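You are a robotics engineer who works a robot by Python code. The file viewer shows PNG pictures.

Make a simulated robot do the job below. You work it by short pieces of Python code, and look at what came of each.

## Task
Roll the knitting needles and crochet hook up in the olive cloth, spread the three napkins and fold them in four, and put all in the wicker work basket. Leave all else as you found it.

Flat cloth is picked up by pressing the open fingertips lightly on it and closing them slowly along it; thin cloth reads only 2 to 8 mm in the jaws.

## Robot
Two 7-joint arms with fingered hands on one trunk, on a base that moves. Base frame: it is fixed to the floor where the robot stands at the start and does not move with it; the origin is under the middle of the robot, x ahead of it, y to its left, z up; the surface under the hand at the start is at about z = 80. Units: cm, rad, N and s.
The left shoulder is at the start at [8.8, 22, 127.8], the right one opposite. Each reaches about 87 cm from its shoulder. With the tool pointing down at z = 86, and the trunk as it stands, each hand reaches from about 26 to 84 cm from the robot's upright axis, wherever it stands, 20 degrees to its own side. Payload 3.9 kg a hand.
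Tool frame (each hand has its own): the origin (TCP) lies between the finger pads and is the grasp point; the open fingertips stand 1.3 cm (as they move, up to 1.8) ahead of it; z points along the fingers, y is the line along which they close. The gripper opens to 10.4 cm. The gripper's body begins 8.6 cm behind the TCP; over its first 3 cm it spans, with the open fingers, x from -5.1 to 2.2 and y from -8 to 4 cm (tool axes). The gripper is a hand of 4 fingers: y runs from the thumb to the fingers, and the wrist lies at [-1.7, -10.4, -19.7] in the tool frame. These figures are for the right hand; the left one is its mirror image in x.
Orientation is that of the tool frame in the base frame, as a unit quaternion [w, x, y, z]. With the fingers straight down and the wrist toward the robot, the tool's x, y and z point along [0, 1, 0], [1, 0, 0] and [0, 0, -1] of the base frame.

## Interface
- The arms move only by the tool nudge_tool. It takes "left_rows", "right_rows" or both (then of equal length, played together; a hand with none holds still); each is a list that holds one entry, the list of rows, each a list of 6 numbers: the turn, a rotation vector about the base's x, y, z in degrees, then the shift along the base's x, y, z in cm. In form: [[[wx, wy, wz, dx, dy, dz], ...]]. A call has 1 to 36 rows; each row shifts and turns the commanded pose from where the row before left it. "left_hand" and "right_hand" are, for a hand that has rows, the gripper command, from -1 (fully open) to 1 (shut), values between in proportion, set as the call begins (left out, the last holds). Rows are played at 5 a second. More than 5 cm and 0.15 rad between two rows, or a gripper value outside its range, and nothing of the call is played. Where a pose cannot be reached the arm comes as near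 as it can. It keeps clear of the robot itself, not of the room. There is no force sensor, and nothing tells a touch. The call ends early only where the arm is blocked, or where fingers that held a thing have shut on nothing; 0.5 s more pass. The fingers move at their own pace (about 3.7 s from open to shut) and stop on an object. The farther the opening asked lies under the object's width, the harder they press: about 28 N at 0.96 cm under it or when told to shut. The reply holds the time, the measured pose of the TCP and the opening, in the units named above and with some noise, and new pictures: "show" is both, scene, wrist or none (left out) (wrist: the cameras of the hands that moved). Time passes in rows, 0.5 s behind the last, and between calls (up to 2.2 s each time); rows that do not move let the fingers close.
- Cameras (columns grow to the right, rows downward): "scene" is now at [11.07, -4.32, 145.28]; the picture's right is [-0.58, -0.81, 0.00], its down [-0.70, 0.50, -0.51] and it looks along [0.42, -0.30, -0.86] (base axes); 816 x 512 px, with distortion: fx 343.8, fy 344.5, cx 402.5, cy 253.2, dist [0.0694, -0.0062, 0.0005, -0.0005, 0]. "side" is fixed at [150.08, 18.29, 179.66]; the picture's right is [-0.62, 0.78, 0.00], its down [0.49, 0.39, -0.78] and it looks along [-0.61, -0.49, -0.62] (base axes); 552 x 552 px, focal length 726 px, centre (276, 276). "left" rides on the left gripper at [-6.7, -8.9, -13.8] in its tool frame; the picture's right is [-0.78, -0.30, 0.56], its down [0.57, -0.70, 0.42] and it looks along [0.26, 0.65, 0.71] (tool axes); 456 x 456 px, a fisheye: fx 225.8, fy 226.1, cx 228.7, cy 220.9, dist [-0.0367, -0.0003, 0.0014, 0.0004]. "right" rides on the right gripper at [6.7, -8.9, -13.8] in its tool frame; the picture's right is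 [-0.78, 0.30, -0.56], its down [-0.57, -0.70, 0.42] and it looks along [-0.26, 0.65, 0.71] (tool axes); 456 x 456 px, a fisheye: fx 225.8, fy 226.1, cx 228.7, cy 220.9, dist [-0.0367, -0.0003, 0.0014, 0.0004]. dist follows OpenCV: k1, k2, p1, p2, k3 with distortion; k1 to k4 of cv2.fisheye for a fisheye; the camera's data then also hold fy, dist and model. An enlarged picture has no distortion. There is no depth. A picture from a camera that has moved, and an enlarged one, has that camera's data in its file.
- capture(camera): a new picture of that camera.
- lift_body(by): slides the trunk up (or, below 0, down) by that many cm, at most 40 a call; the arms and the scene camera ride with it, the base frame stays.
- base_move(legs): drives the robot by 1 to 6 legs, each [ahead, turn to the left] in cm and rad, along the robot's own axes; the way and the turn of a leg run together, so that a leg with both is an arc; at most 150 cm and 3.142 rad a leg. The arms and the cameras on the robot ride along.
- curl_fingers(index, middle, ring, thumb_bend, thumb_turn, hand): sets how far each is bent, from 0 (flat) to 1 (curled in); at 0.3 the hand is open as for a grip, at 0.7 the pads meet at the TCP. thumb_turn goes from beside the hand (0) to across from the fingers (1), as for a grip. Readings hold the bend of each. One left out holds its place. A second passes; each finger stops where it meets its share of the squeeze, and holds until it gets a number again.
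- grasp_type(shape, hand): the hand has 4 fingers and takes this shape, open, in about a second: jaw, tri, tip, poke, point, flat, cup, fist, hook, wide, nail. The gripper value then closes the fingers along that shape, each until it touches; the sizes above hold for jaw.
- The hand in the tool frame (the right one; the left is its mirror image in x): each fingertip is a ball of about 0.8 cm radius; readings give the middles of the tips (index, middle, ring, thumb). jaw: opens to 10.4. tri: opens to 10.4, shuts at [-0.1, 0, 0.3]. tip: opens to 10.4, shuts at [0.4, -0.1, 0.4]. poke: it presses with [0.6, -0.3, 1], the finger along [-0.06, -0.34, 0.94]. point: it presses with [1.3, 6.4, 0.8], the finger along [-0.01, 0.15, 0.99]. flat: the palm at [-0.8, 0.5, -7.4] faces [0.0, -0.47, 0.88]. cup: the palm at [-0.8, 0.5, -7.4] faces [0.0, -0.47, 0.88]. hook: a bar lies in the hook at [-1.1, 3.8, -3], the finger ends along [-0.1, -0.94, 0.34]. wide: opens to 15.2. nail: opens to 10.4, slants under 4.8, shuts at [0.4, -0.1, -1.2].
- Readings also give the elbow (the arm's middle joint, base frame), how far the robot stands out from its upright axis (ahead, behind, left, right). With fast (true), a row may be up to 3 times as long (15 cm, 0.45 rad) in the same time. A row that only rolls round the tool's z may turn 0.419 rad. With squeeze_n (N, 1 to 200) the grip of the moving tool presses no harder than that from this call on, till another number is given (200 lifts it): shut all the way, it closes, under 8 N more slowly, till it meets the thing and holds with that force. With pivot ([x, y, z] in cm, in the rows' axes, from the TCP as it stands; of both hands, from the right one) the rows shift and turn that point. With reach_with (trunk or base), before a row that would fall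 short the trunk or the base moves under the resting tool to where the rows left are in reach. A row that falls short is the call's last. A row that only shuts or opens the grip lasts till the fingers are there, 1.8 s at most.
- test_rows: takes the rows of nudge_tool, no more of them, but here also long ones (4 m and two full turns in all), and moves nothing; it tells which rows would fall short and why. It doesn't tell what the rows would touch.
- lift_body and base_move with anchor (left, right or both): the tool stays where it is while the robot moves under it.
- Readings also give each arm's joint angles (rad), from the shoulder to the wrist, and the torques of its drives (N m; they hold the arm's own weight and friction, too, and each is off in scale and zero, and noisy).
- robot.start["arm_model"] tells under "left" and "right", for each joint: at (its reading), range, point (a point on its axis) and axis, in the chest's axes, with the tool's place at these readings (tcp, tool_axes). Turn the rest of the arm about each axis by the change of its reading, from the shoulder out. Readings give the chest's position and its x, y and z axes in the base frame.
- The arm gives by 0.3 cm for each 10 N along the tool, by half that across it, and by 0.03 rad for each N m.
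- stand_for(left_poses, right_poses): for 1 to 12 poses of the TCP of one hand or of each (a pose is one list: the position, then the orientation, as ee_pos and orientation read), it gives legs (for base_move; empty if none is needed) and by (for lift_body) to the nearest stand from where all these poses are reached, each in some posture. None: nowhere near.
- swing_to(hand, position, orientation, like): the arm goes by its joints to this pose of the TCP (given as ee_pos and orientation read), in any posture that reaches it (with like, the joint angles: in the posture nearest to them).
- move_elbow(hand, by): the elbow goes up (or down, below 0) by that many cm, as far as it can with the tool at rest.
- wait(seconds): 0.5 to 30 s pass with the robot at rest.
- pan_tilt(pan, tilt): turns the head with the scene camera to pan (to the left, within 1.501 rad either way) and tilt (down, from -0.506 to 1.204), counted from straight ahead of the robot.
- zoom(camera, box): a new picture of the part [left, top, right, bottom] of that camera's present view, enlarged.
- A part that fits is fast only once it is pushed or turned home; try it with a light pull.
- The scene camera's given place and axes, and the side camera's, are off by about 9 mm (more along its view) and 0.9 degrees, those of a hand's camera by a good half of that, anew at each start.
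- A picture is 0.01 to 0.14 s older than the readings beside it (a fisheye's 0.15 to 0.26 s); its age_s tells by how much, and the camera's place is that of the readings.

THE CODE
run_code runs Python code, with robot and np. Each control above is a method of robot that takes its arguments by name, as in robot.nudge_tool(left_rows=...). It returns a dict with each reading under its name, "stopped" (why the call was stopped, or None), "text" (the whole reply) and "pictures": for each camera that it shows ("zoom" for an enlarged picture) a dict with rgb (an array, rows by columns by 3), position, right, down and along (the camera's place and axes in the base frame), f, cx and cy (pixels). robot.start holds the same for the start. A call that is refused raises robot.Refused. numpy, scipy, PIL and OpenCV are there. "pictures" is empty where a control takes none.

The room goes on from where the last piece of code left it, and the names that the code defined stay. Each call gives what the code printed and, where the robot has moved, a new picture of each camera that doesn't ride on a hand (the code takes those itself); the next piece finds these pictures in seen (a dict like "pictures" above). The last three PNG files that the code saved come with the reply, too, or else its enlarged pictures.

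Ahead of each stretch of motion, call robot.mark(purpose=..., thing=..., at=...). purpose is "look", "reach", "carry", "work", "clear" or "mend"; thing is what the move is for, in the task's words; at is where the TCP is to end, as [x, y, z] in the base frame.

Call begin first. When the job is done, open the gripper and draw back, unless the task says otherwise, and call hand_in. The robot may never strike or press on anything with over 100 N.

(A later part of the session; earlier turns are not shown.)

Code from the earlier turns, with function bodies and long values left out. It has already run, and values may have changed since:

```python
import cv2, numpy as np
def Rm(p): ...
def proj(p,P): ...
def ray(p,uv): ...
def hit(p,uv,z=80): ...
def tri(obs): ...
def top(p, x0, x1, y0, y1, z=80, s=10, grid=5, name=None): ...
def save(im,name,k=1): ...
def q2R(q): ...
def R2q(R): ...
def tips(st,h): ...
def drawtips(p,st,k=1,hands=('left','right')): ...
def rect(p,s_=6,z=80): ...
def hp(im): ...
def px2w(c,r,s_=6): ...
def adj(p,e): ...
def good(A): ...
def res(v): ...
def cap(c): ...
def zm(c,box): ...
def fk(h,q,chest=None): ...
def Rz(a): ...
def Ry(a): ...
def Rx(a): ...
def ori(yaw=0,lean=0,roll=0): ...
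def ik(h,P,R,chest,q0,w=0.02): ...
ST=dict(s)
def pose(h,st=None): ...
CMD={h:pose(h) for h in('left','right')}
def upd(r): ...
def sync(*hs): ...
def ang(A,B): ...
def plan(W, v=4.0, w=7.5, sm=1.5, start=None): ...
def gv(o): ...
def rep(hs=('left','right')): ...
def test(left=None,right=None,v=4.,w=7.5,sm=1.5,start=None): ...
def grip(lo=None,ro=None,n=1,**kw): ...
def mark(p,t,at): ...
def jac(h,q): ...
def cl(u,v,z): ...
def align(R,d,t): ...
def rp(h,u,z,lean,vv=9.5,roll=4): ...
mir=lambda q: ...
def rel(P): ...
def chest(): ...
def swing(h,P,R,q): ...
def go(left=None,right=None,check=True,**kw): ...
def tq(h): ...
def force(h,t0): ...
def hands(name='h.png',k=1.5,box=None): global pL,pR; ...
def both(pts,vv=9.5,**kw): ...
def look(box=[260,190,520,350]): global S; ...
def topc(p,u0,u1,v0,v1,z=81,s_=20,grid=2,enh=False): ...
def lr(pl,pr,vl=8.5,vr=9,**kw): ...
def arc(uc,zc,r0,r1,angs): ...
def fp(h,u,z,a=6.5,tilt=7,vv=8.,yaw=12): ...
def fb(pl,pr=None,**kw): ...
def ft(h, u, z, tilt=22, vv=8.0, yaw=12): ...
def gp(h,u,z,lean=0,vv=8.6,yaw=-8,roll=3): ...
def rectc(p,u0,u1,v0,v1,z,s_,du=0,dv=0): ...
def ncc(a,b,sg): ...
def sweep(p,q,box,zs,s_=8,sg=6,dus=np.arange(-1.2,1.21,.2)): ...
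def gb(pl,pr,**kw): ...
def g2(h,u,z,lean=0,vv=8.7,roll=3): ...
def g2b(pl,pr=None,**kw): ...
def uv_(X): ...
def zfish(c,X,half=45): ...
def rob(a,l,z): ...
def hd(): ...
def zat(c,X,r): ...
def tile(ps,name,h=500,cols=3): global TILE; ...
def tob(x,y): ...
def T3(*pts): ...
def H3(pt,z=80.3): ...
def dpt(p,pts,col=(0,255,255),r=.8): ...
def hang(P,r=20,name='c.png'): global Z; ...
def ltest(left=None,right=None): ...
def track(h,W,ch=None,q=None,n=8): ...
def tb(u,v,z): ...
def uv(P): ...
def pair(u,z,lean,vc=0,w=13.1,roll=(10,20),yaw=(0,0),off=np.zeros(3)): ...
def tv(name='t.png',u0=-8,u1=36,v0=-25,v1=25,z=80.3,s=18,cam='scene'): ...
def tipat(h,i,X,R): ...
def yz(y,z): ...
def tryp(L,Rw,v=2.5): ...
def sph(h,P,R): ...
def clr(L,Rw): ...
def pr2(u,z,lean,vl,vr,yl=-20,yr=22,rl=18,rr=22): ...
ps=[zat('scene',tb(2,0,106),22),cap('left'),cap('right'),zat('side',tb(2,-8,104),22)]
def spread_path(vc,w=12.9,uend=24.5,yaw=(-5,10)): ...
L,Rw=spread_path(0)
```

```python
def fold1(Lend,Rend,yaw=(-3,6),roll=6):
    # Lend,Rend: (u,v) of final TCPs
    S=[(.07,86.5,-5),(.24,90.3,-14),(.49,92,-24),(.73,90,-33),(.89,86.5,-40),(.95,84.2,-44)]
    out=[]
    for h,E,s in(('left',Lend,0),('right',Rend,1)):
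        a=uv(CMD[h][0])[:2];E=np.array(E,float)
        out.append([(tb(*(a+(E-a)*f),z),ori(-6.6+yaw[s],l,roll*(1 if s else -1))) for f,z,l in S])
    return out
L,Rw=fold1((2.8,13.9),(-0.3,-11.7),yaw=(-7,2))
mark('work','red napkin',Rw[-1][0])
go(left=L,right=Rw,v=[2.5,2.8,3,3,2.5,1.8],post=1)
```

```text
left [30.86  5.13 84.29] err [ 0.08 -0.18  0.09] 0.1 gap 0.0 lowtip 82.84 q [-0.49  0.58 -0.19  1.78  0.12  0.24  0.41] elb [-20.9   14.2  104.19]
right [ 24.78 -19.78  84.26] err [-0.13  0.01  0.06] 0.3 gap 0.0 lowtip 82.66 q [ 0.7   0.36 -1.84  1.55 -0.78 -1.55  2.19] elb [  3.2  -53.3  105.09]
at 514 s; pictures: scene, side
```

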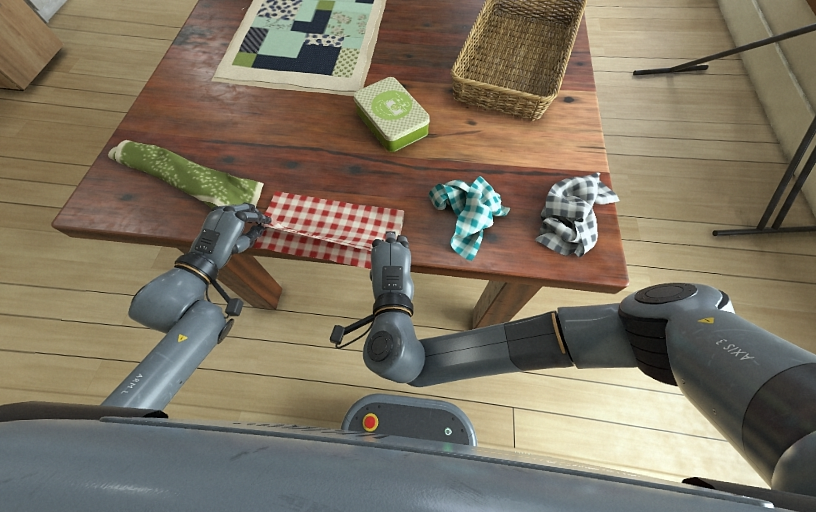

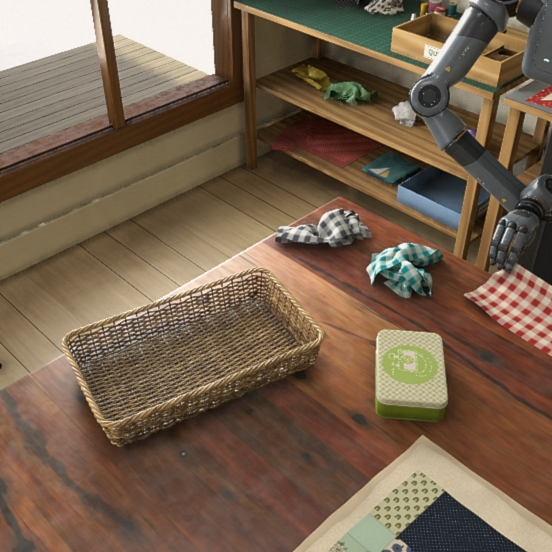

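```python
tv(u0=-10,u1=24,v0=-22,v1=24,s=22);hands()
```

```text
at 514 s; pictures: t.png, h.png
```

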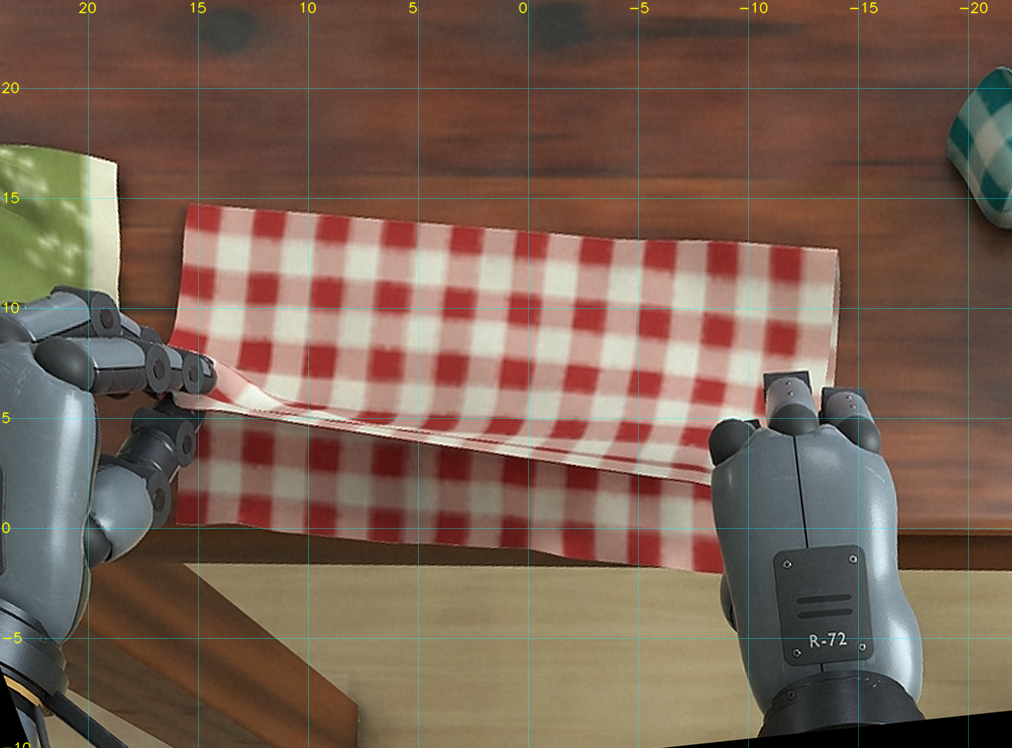

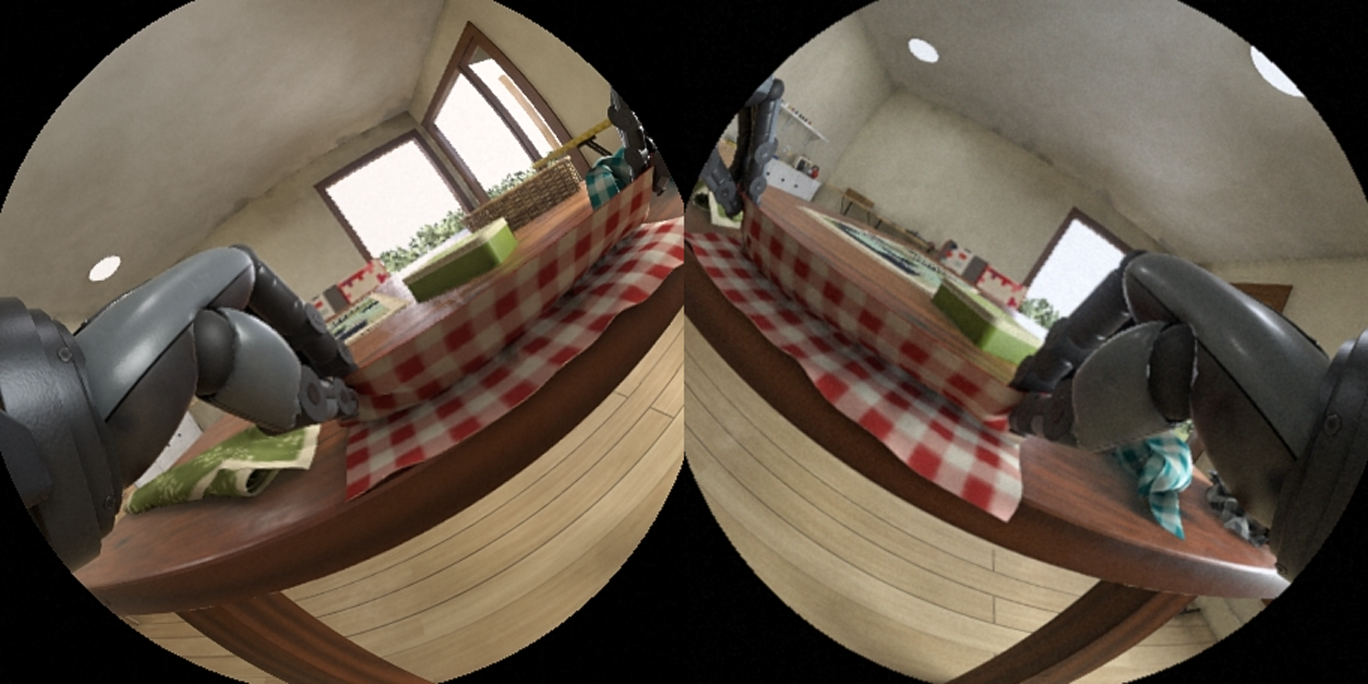

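```python
Lp=(tb(2.0,13.9,82.9),ori(-6.6-7,-54,-6));Rp=(tb(-1.0,-11.7,82.6),ori(-6.6+2,-53,6))
print(ST['right_joint angles'])
test(left=[Lp,(tb(-4,14.3,83.5),None)],right=[Rp,(tb(-6,-12,83.3),None)])
go(left=[Lp],right=[Rp],v=1.2)
grip(lo=2.1,ro=2.4,n=3)
mark('clear','red napkin',tb(-6,-12,83.5))
go(left=[(tb(-1,14.1,83.0),None),(tb(-4.5,14.4,84),None)],right=[(tb(-4,-11.8,82.7),None),(tb(-6.5,-12,84),None)],v=[1.2,2])
```

```text
[0.698, 0.36, -1.84, 1.548, -0.782, -1.55, 2.185]
5 every row is in reach
left fingertips at the last pose, as now bent (base frame): [[23.6, 5.8, 83.9], [23.8, 7.6, 83.6], [23.9, 9.4, 83.4], [22.9, 6.8, 82.9]]
right fingertips at the last pose, as now bent (base frame): [[18.5, -18.6, 83.4], [18.4, -20.4, 83.2], [17.9, -22.2, 83.1], [17.8, -19.4, 82.5]]
left [28.94  5.54 82.89] err [ 0.06 -0.04 -0.01] 0.4 gap 0.0 lowtip 81.42 q [-0.5   0.5  -0.19  1.64  0.13  0.54  0.32] elb [-21.49  12.31 103.21]
right [ 22.85 -19.51  82.74] err [-0.11 -0.    0.14] 0.6 gap 0.0 lowtip 81.11 q [ 0.64  0.27 -1.91  1.37 -0.93 -1.64  2.28] elb [  1.71 -51.21 103.39]
left [28.9   5.63 82.96] err [0.02 0.05 0.06] 0.3 gap 2.01 lowtip 80.48 q [-0.5   0.5  -0.19  1.64  0.13  0.54  0.32] elb [-21.61  12.3  103.29]
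right [ 22.93 -19.62  82.67] err [-0.03 -0.11  0.07] 0.4 gap 2.64 lowtip 80.03 q [ 0.64  0.28 -1.91  1.37 -0.93 -1.64  2.28] elb [  1.69 -51.31 103.5 ]
left [22.54  6.93 84.05] err [0.06 0.11 0.05] 0.2 gap 1.98 lowtip 81.57 q [-0.69  0.52 -0.16  1.76  0.11  0.61  0.33] elb [-26.72  12.59 106.21]
right [ 17.42 -19.29  84.  ] err [-0.04 -0.12  0.  ] 0.3 gap 2.64 lowtip 81.36 q [ 0.59  0.29 -1.96  1.49 -0.98 -1.76  2.21] elb [  0.31 -51.72 102.59]
at 519 s; pictures: scene, side
```

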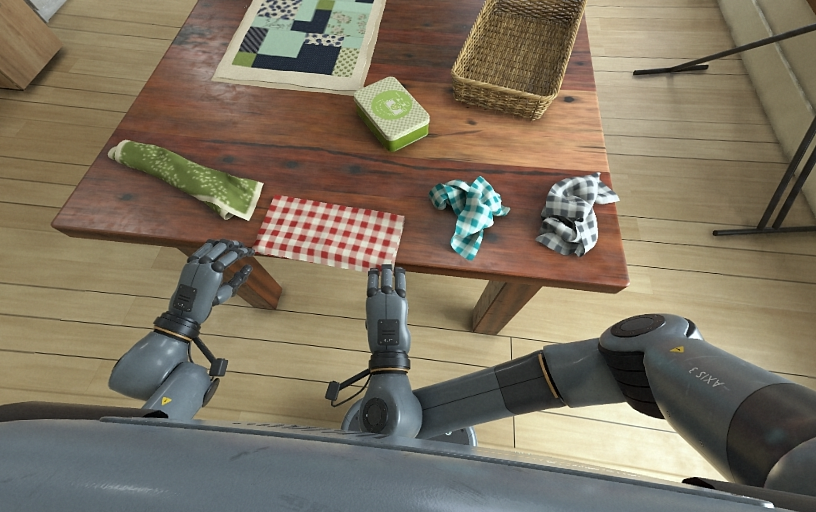

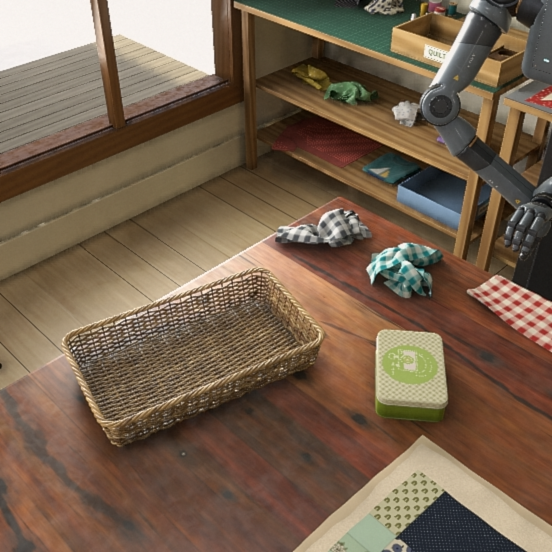

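```python
tv(u0=-10,u1=34,v0=-22,v1=24,s=22);hands()
```

```text
at 519 s; pictures: t.png, h.png
```

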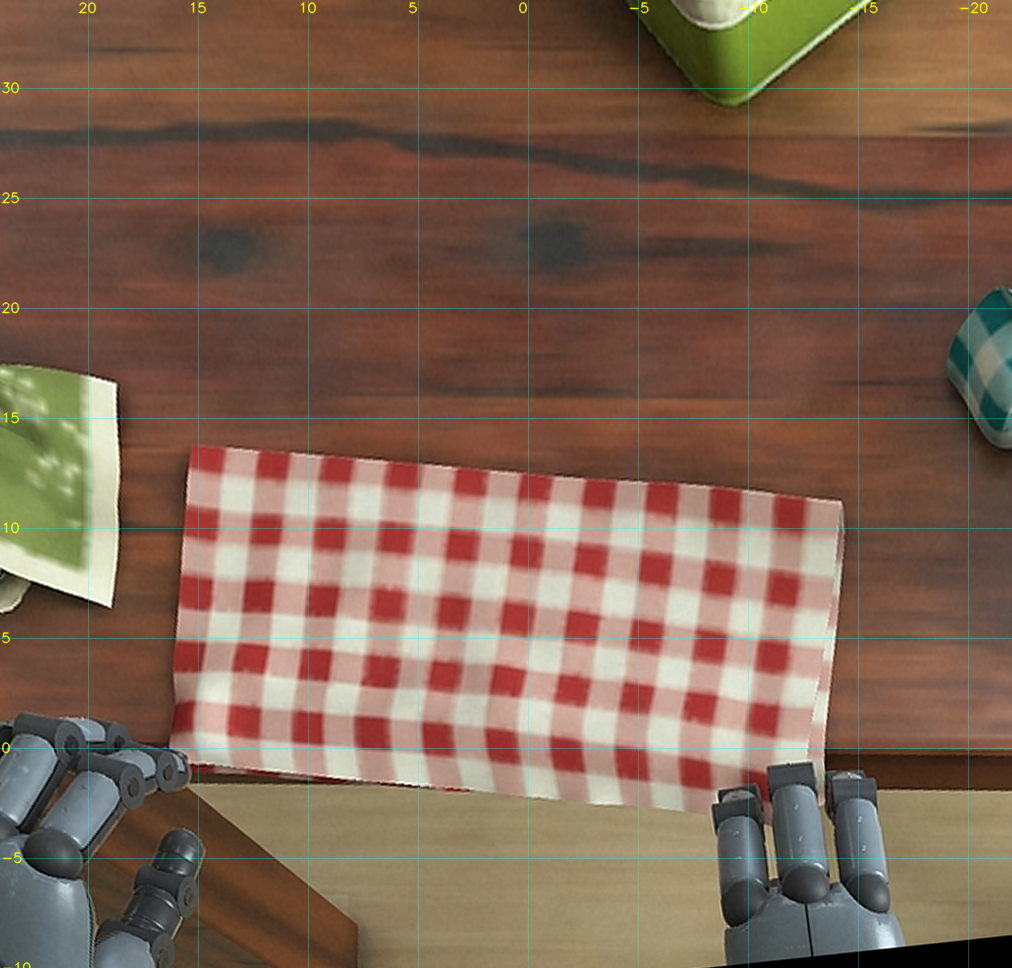

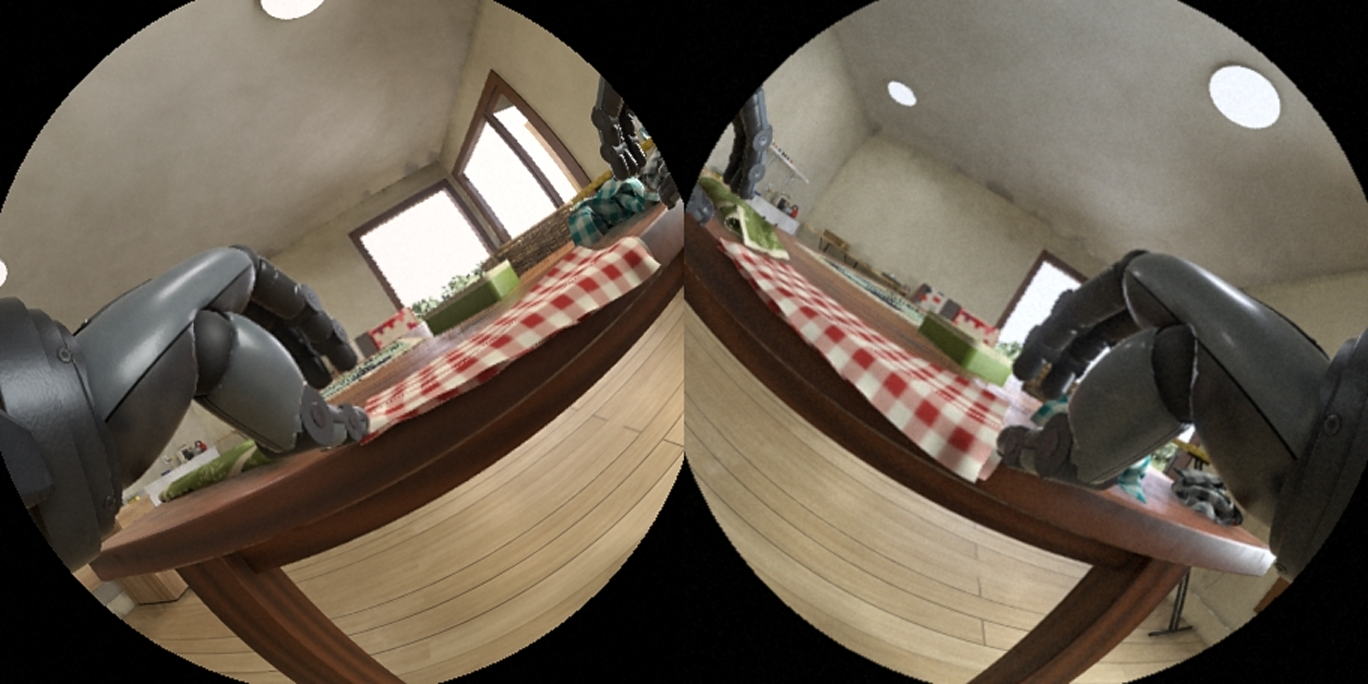

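```python
def pressR(th): return ori(-6.6+th,-1.3,3)
c0=(5.3,0.9)
W1=[(tb(-6,-9,90),ori(15,-35,6)),(tb(3,-1,87.5),ori(68,-8,3)),(tb(*c0,83.5),pressR(85.2)),(tb(*c0,81.3),pressR(85.2))]
W2=[(tb(9.3,0.5,81.3),pressR(70)),(tb(12.4,0.8,81.3),pressR(48)),(tb(13.3,2.2,81.3),pressR(22)),(tb(12.4,3.3,81.3),pressR(0))]
test(right=W1+W2)
print(clr([CMD['left']]*8,W1+W2))
A=[pr2(u,z,l,8.8,-2.2,rl=r,rr=r,yl=-y,yr=y) for u,z,l,r,y in[(-4,79.5,-60,10,20),(-.4,79.6,-60,10,20),(-6,90,-25,18,15),(-2,94,0,20,10),(7,90,25,20,0),(10.8,82.6,42,20,0)]]
print(clr([a for a,b in A],[b for a,b in A]))
ltest(left=[a for a,b in A],right=[b for a,b in A])
```

```text
27 every row is in reach
right fingertips at the last pose, as now bent (base frame): [[40.0, -5.5, 81.0], [39.8, -7.5, 81.0], [39.6, -9.5, 81.2], [35.9, -6.0, 81.0]]
[19.2, 16.3, 15.1, 15.0, 18.4, 17.1, 12.7, 10.2]
[10.3, 10.3, 9.8, 6.3, 3.1, 3.1]
every row is in reach
left fingertips at the last pose, as now bent (base frame): [[38.2, -1.5, 81.4], [38.0, 0.3, 80.9], [38.1, 2.3, 80.6], [35.5, -0.4, 83.7]]
right fingertips at the last pose, as now bent (base frame): [[37.3, -10.7, 81.2], [36.7, -12.6, 80.8], [36.1, -14.5, 80.5], [34.0, -11.2, 83.8]]
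at 519 s; pictures: scene, side
```

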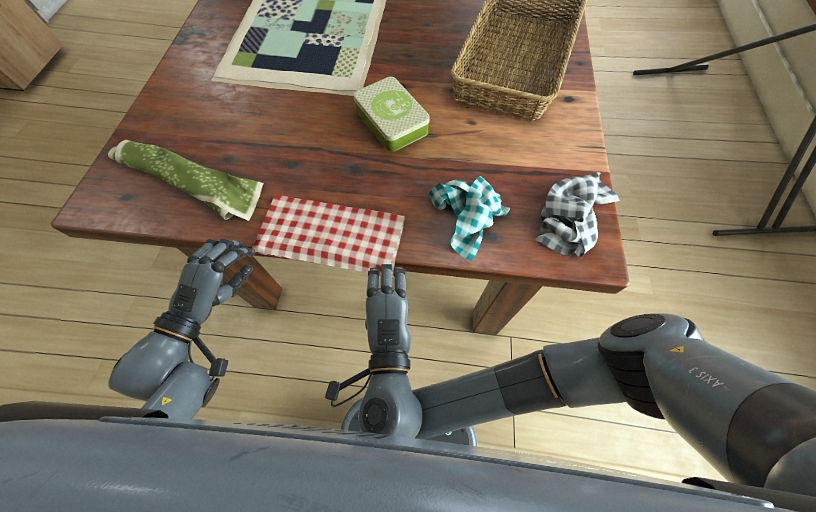

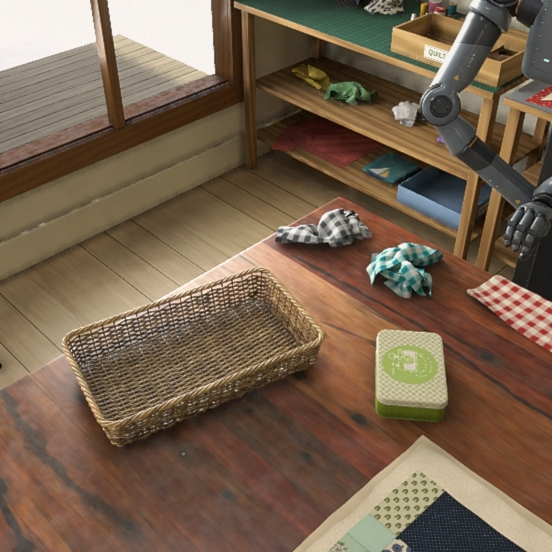

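```python
mark('reach','red napkin',W1[-1][0])
go(right=W1,ro=10.4,v=[3,3.5,2.5,1.0],w=8)
print([np.round(uv(t),2) for t in tips(ST,'right')])
tv(u0=-10,u1=34,v0=-22,v1=24,s=18);save(cap('right')['rgb'],'h.png',1.5)
```

```text
right [30.61 -7.74 81.47] err [-0.06 -0.02  0.17] 0.4 gap 9.57 lowtip 80.37 q [ 1.48  0.07 -2.23  1.01  0.15  0.31  1.6 ] elb [ 14.49 -41.4  121.71]
[array([ 4.6 ,  6.83, 81.41]), array([ 6.91,  6.73, 81.26]), array([ 9.22,  6.59, 81.42]), array([ 4.7 , -5.06, 81.17])]
at 525 s; pictures: scene, side, t.png, h.png
```

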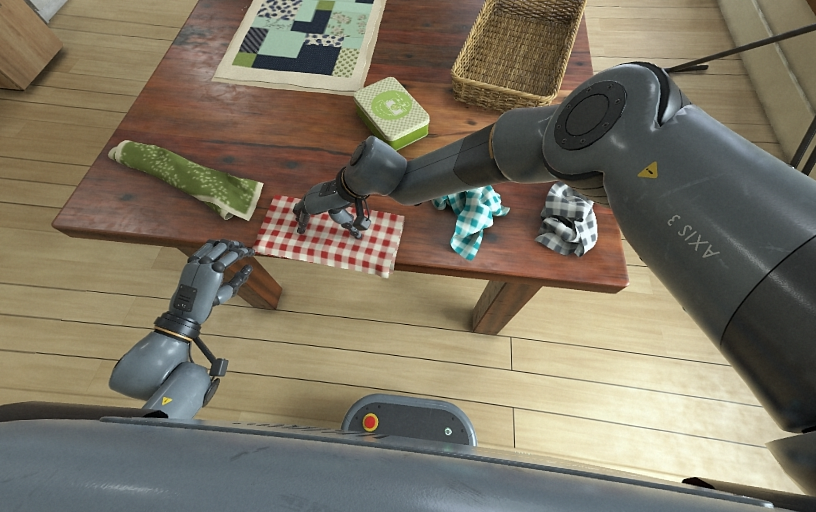

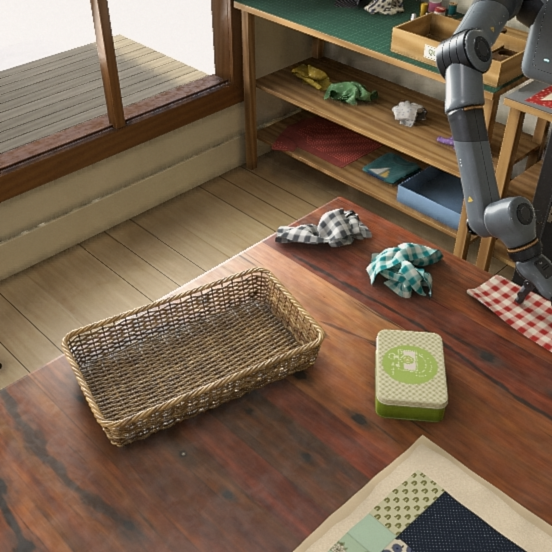

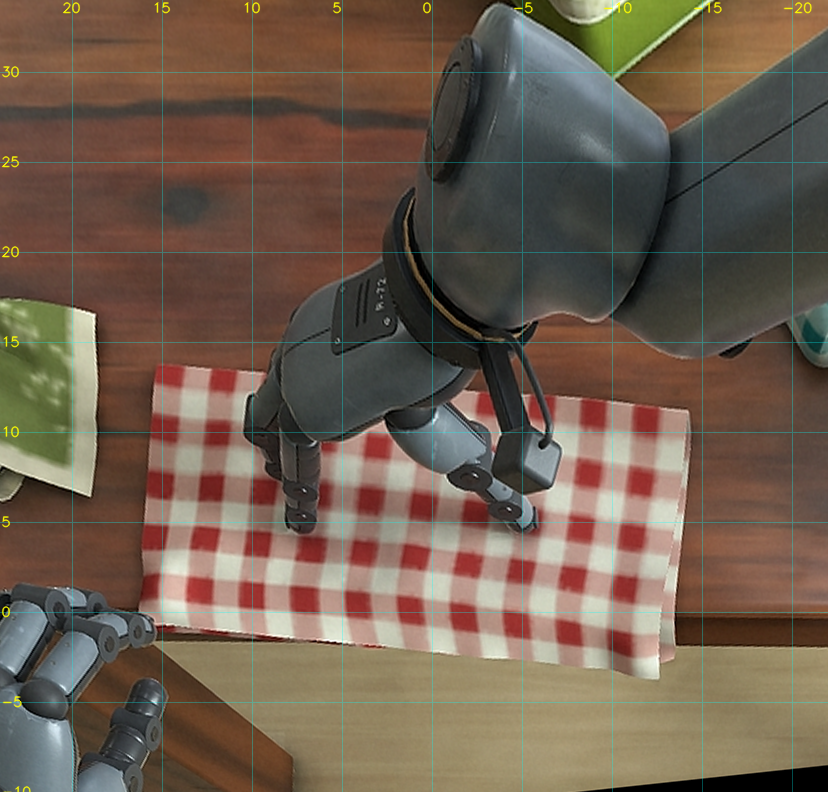

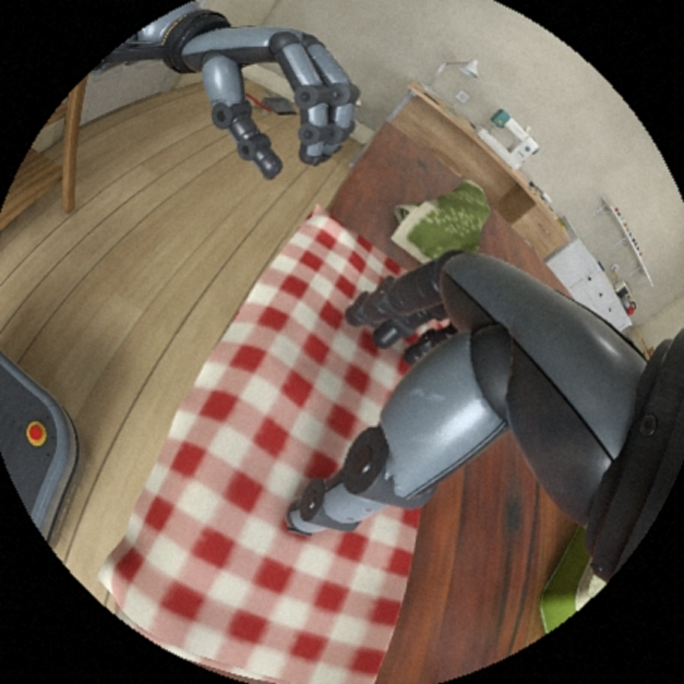

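```python
W2=[(P-[0,0,.1],R) for P,R in W2]
mark('work','red napkin',W2[-1][0])
go(right=W2[:2],v=1.6,w=5)
print([np.round(uv(t),2) for t in tips(ST,'right')])
tv(u0=-10,u1=34,v0=-22,v1=24,s=18);hands()
```

```text
right [37.66 -8.73 81.49] err [-0.05 -0.1   0.29] 0.2 gap 9.6 lowtip 80.36 q [ 1.56 -0.01 -2.36  1.01  0.43 -0.08  2.  ] elb [ 14.3  -38.8  123.11]
[array([15.42,  5.85, 81.4 ]), array([17.1 ,  4.37, 81.16]), array([18.97,  2.89, 81.41]), array([ 8.38, -3.73, 81.22])]
at 530 s; pictures: scene, side, t.png, h.png
```

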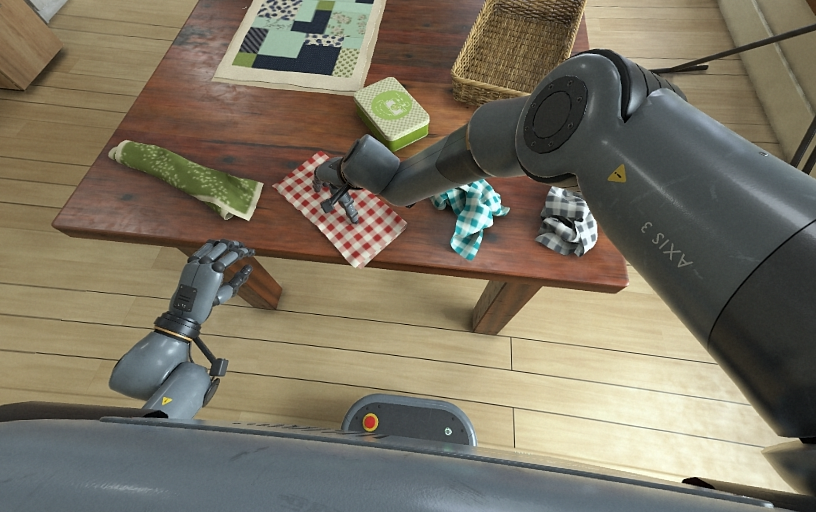

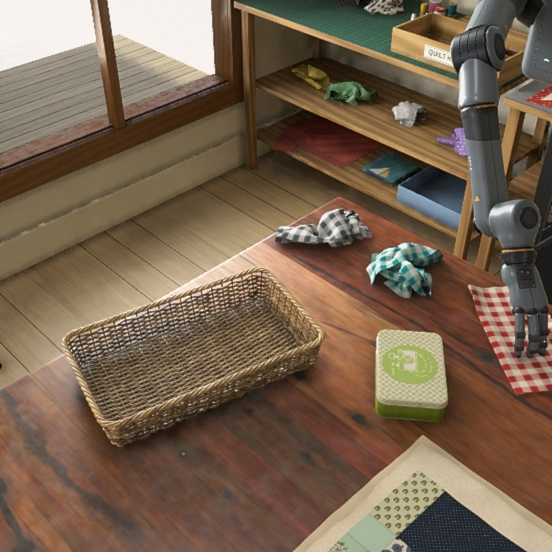

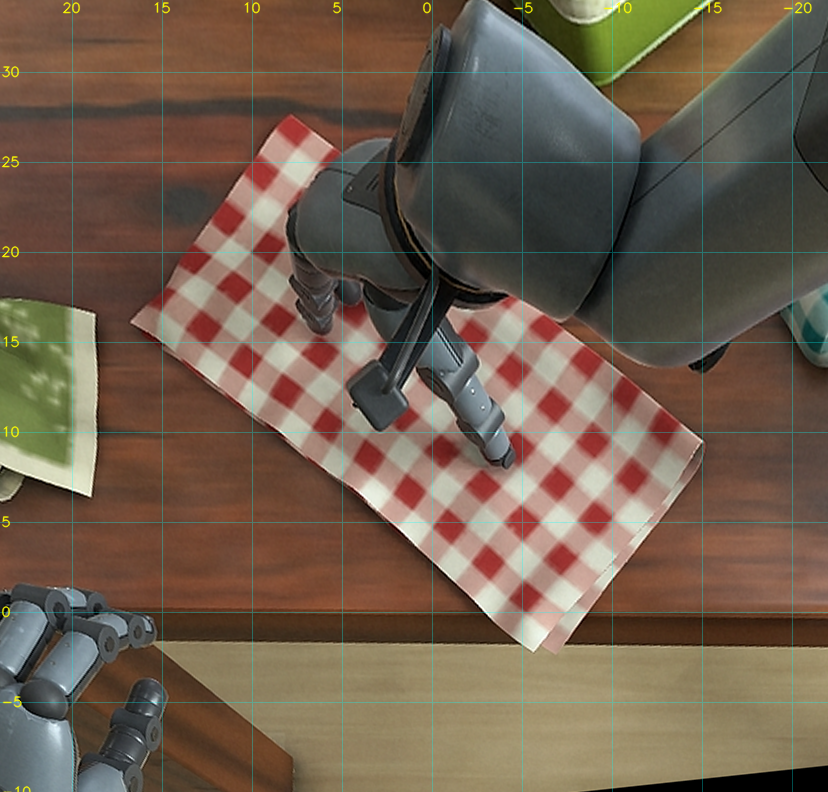

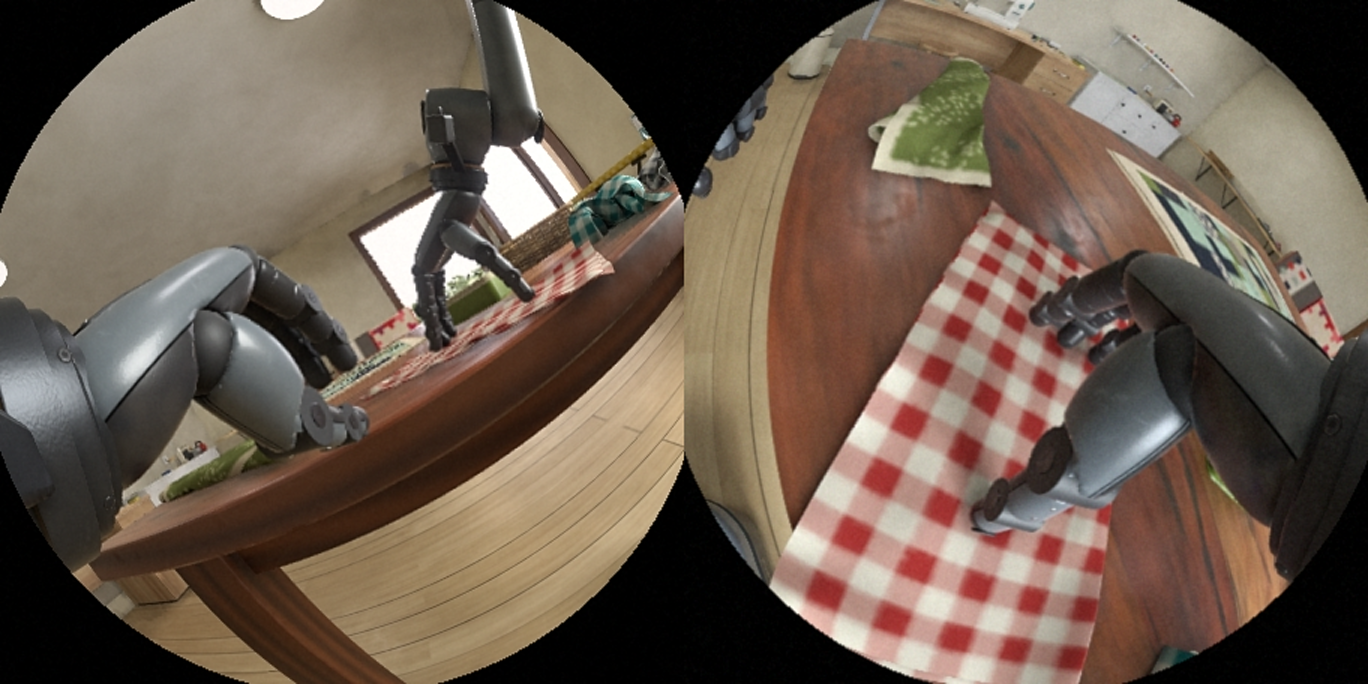

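```python
W3=[(tb(13.3,2.2,81.25),pressR(22)),(tb(12.2,3.3,81.25),pressR(-1.5))]
go(right=W3,v=1.6,w=5.5)
tv(u0=-10,u1=34,v0=-22,v1=24,s=20)
```

```text
right [37.75 -6.23 81.33] err [-0.05 -0.11  0.08] 0.3 gap 9.6 lowtip 80.17 q [ 1.31 -0.21 -1.92  0.84  0.78 -0.97  1.91] elb [ 10.61 -34.41 116.3 ]
at 535 s; pictures: scene, side, t.png
```

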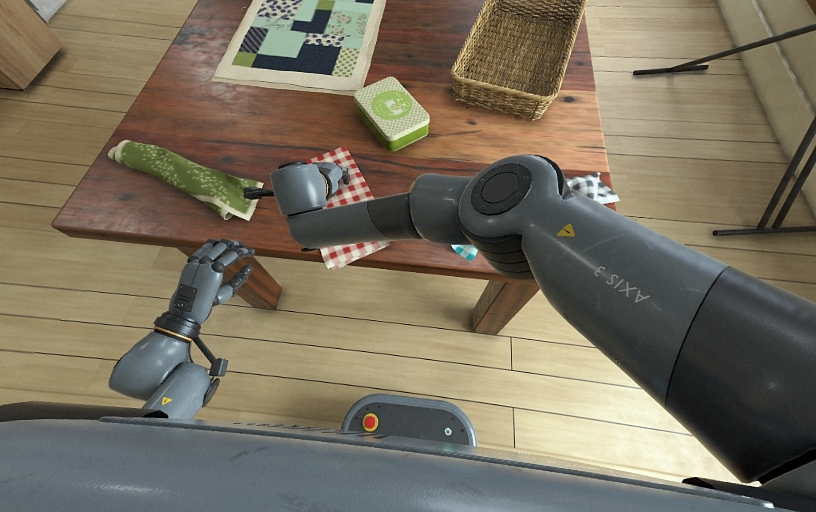

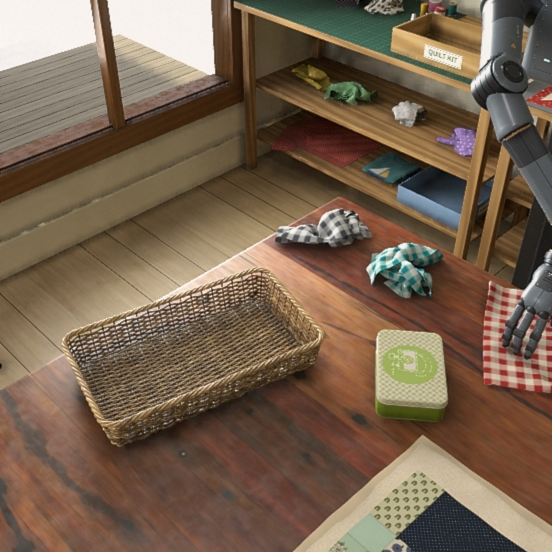

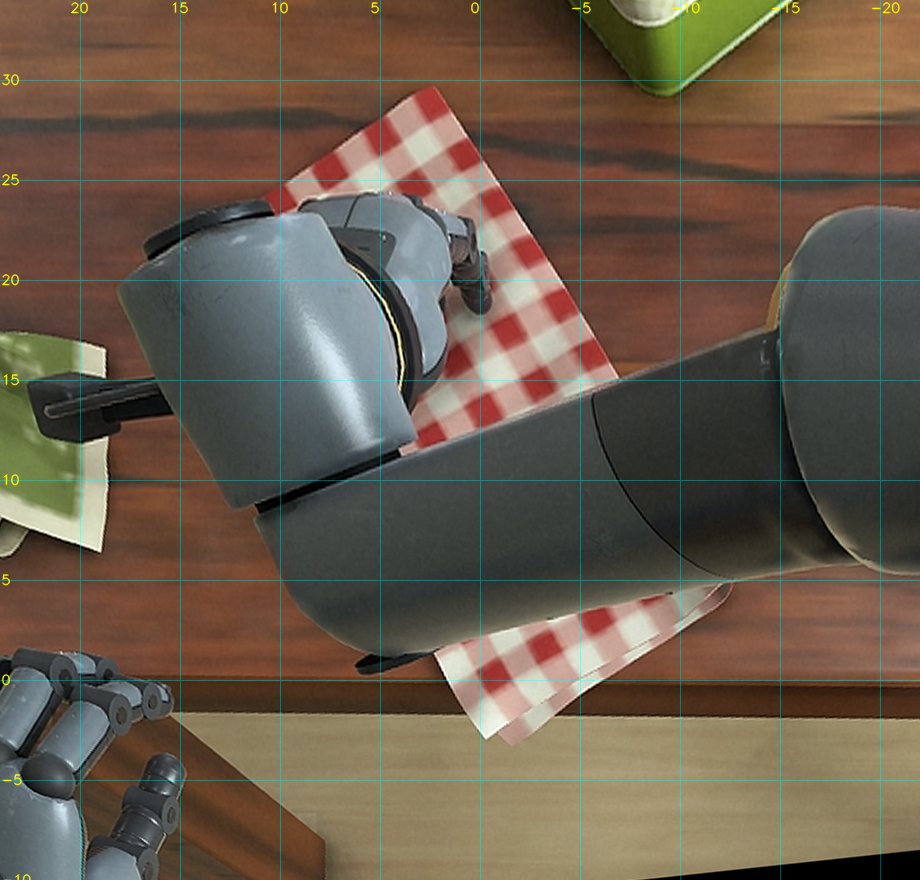

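```python
W3=[(tb(12.2,3.3,80.95),pressR(-1.5)),(tb(12.5,5.0,80.9),pressR(-33))]
test(right=W3,v=[.4,1.6],w=5)
print(clr([CMD['left']]*2,W3))
```

```text
9 right hand would fall short: row 3, 4, 5, 6, 7, 8 (row 3: the arm would meet the robot's body; short by 0.2 cm and 0.052 rad; no clear posture reaches the last pose from here; it does with the base 10.0 cm ahead and 0.0 to the left and the trunk moved by -15.0; with reach_with the robot looks for a place from which the rows are in reach)
right fingertips at the last pose, as now bent (base frame): [[43.5, -7.4, 80.8], [42.1, -9.1, 80.6], [40.6, -11.0, 80.7], [33.6, -0.7, 80.7]]
[9.9, 10.1]
at 538 s; pictures: scene, side
```

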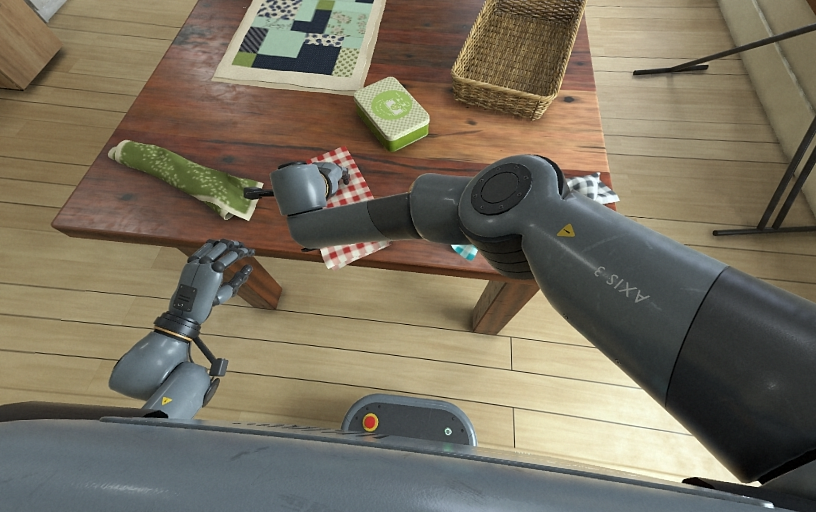

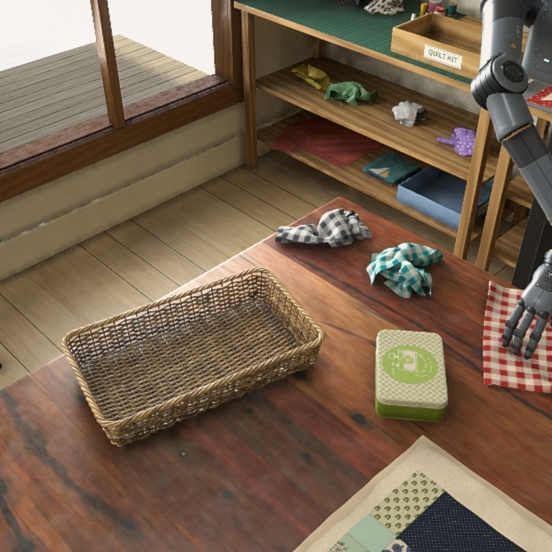

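```python
W3=[(tb(12.5,2.6,82.6),pressR(6)),(tb(13.3,1.0,82.5),pressR(37)),(tb(13.3,1.0,80.95),pressR(39)),(tb(12.2,3.0,80.9),pressR(7))]
mark('mend','red napkin',W3[-1][0])
go(right=W3[:3],v=[1.5,2,.9],w=8)
go(right=W3[3:],v=1.5,w=5)
tv(u0=-10,u1=34,v0=-22,v1=24,s=20)
```

```text
right [38.58 -8.58 81.26] err [-0.05 -0.04  0.31] 0.3 gap 9.57 lowtip 80.22 q [ 1.28  0.08 -1.87  1.05  0.72 -0.48  1.28] elb [ 13.21 -42.1  117.09]
right [37.79 -6.48 81.25] err [ 0.03 -0.06  0.35] 0.4 gap 9.36 lowtip 80.15 q [ 1.22 -0.12 -1.79  0.91  0.6  -0.92  1.75] elb [ 10.8  -37.1  114.72]
at 544 s; pictures: scene, side, t.png
```

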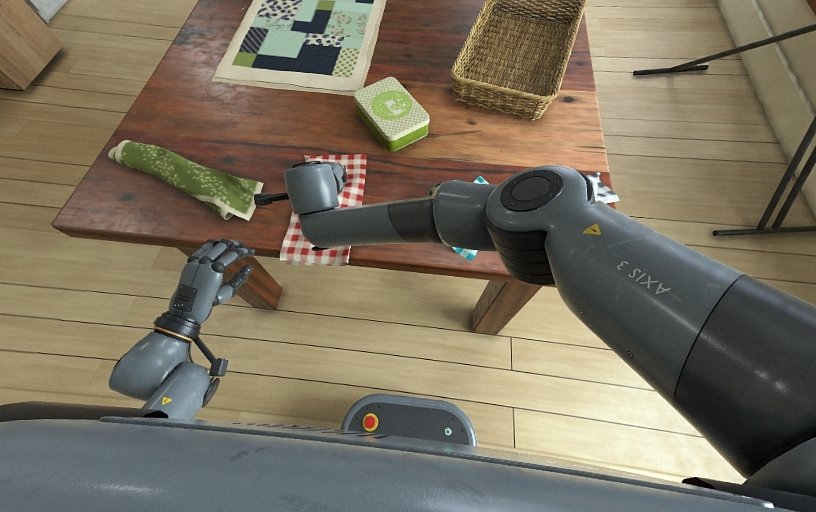

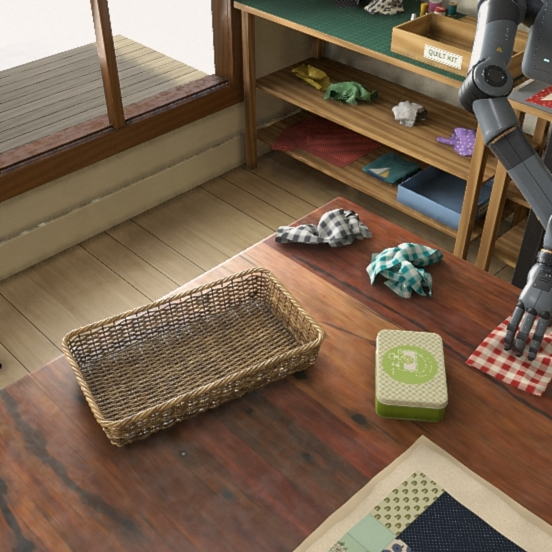

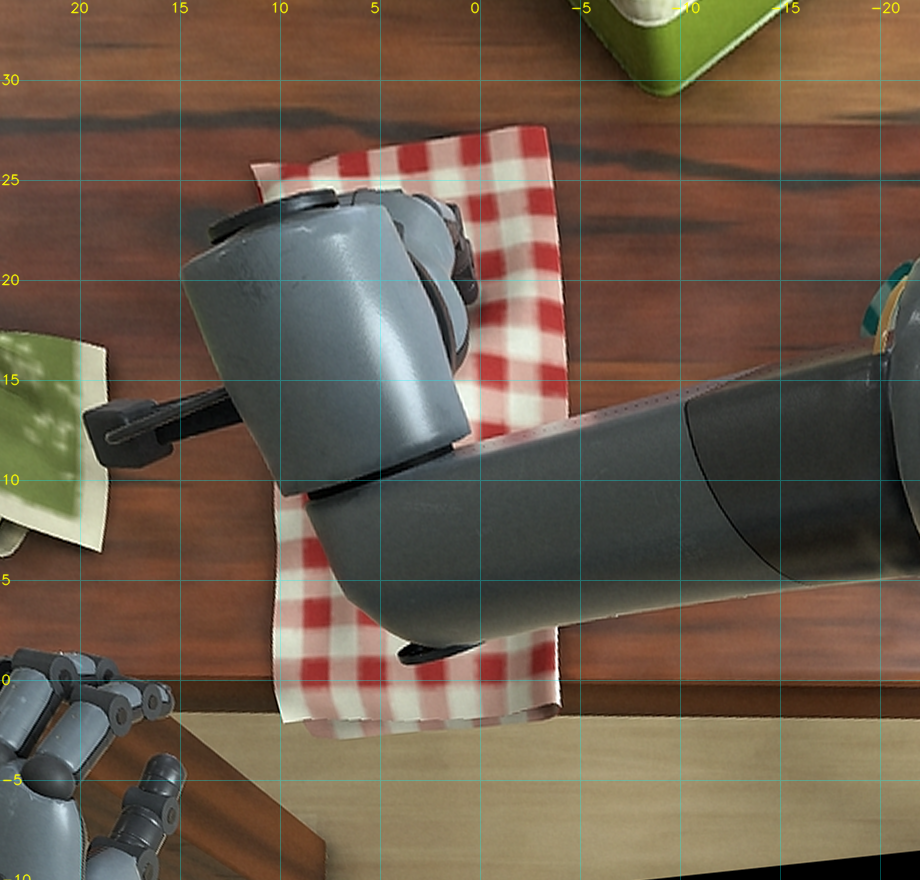

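```python
A0=pr2(-5.2,79.8,-60,8.4,-2.4,yl=-14,yr=16,rl=10,rr=10)
l0=CMD['left']
Rw=[(tb(11.7,3.0,80.95),pressR(5.5)),(tb(11.5,2.8,83.5),pressR(6)),(tb(3,0,86),ori(5,-22,6)),(tb(-5.5,-2.2,84.5),ori(9,-50,9)),A0[1]]
L=[l0,l0,(tb(-5.5,13,83),ori(-16,-56,-8)),(tb(-6,10.5,81),ori(-19,-59,-9)),A0[0]]
print(clr(L,Rw));test(left=L,right=Rw,v=[.6,1.5,3,3,2.5])
```

```text
[9.8, 11.3, 11.1, 9.1, 6.9]
13 every row is in reach
left fingertips at the last pose, as now bent (base frame): [[21.9, -0.2, 81.3], [22.8, 1.4, 81.1], [23.5, 3.3, 81.2], [20.5, 1.2, 78.1]]
right fingertips at the last pose, as now bent (base frame): [[22.6, -8.1, 84.9], [23.4, -10.3, 84.6], [23.9, -12.6, 84.7], [17.1, -10.2, 74.9]]
at 546 s; pictures: scene, side
```

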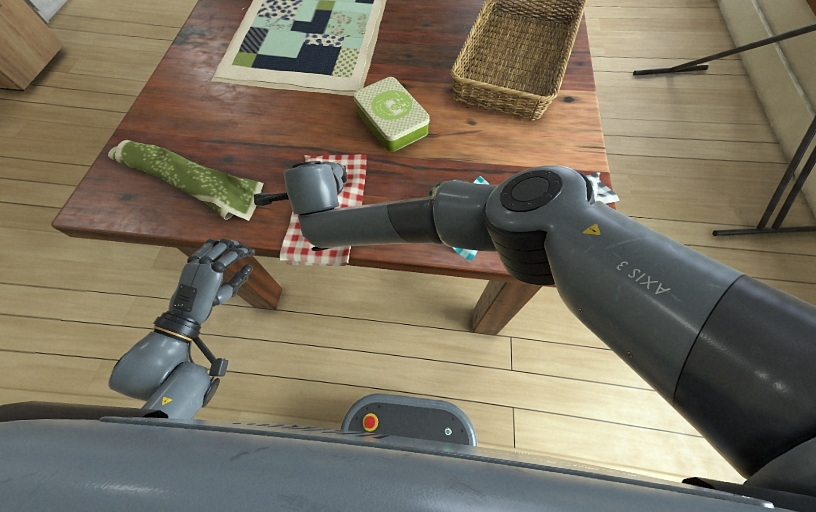

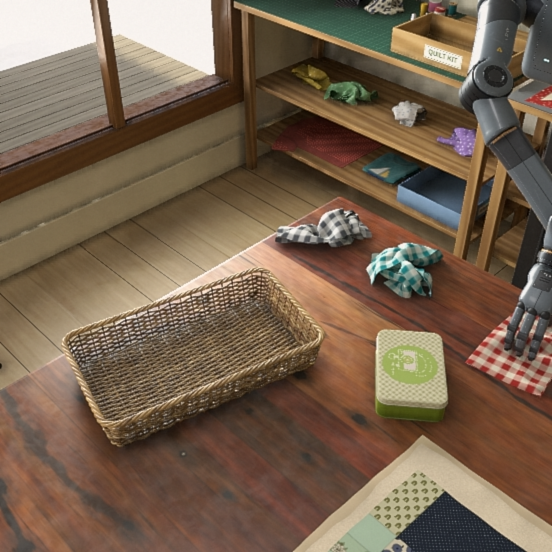

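```python
mark('reach','red napkin short end',A0[1][0])
go(right=Rw[:2],v=[.6,1.8],quiet=True)
go(left=L[2:],right=Rw[2:],lo=4.4,ro=4.4,v=[3,3,2.5])
```

```text
left [21.19  0.94 79.83] err [ 0.09 -0.    0.03] 0.2 gap 4.17 lowtip 76.2 q [-0.54  0.53 -0.34  1.49  0.08  0.9   0.32] elb [-22.79  12.69 104.09]
right [19.79 -9.8  79.79] err [-0.07 -0.01 -0.01] 0.3 gap 4.38 lowtip 76.27 q [ 0.71  0.   -2.17  1.02 -0.95 -1.57  2.52] elb [  2.4  -43.59 103.41]
at 551 s; pictures: scene, side
```

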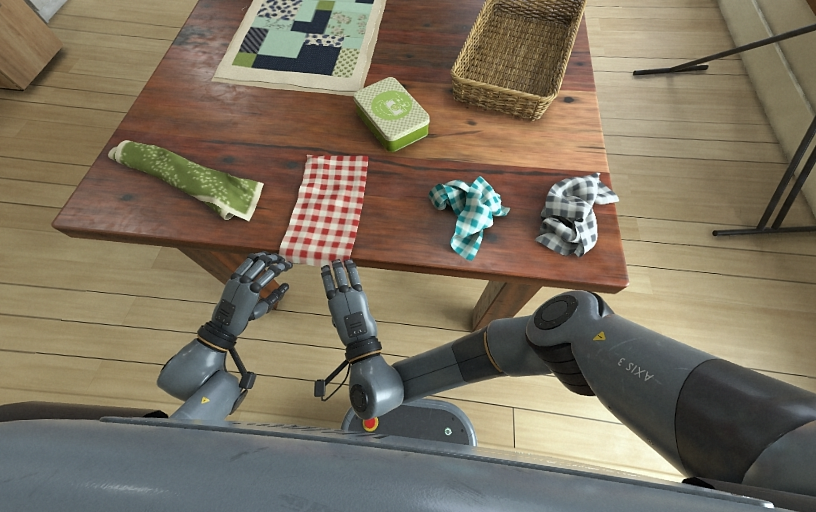

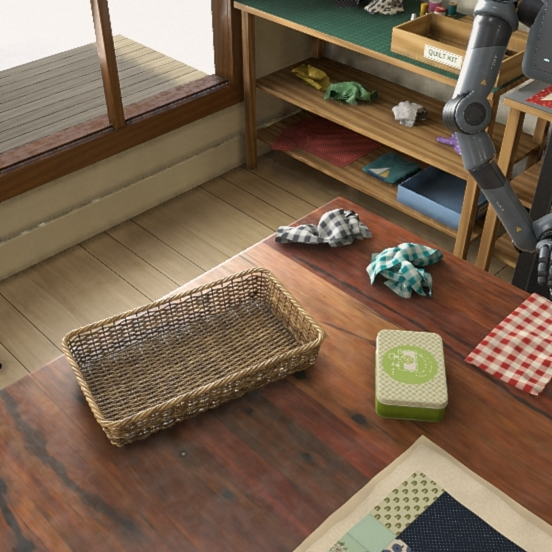

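```python
tv(u0=-10,u1=34,v0=-15,v1=20,s=22)
ps=[zat('left',tb(-2,7,80),7),zat('right',tb(-2,-1,80),7)]
tile(ps,'a.png',700,2)
for h in('left','right'):print([np.round(uv(t),1) for t in tips(ST,h)])
```

```text
[array([-3.7,  7.1, 82.2]), array([-2.9,  8.9, 82.1]), array([-2.4, 11. , 82.2]), array([-6.4,  8.7, 77. ])]
[array([-3.9, -1. , 82.1]), array([-3. , -2.8, 82.1]), array([-2.4, -4.9, 82. ]), array([-6.4, -2.7, 77.1])]
at 551 s; pictures: t.png, a.png
```

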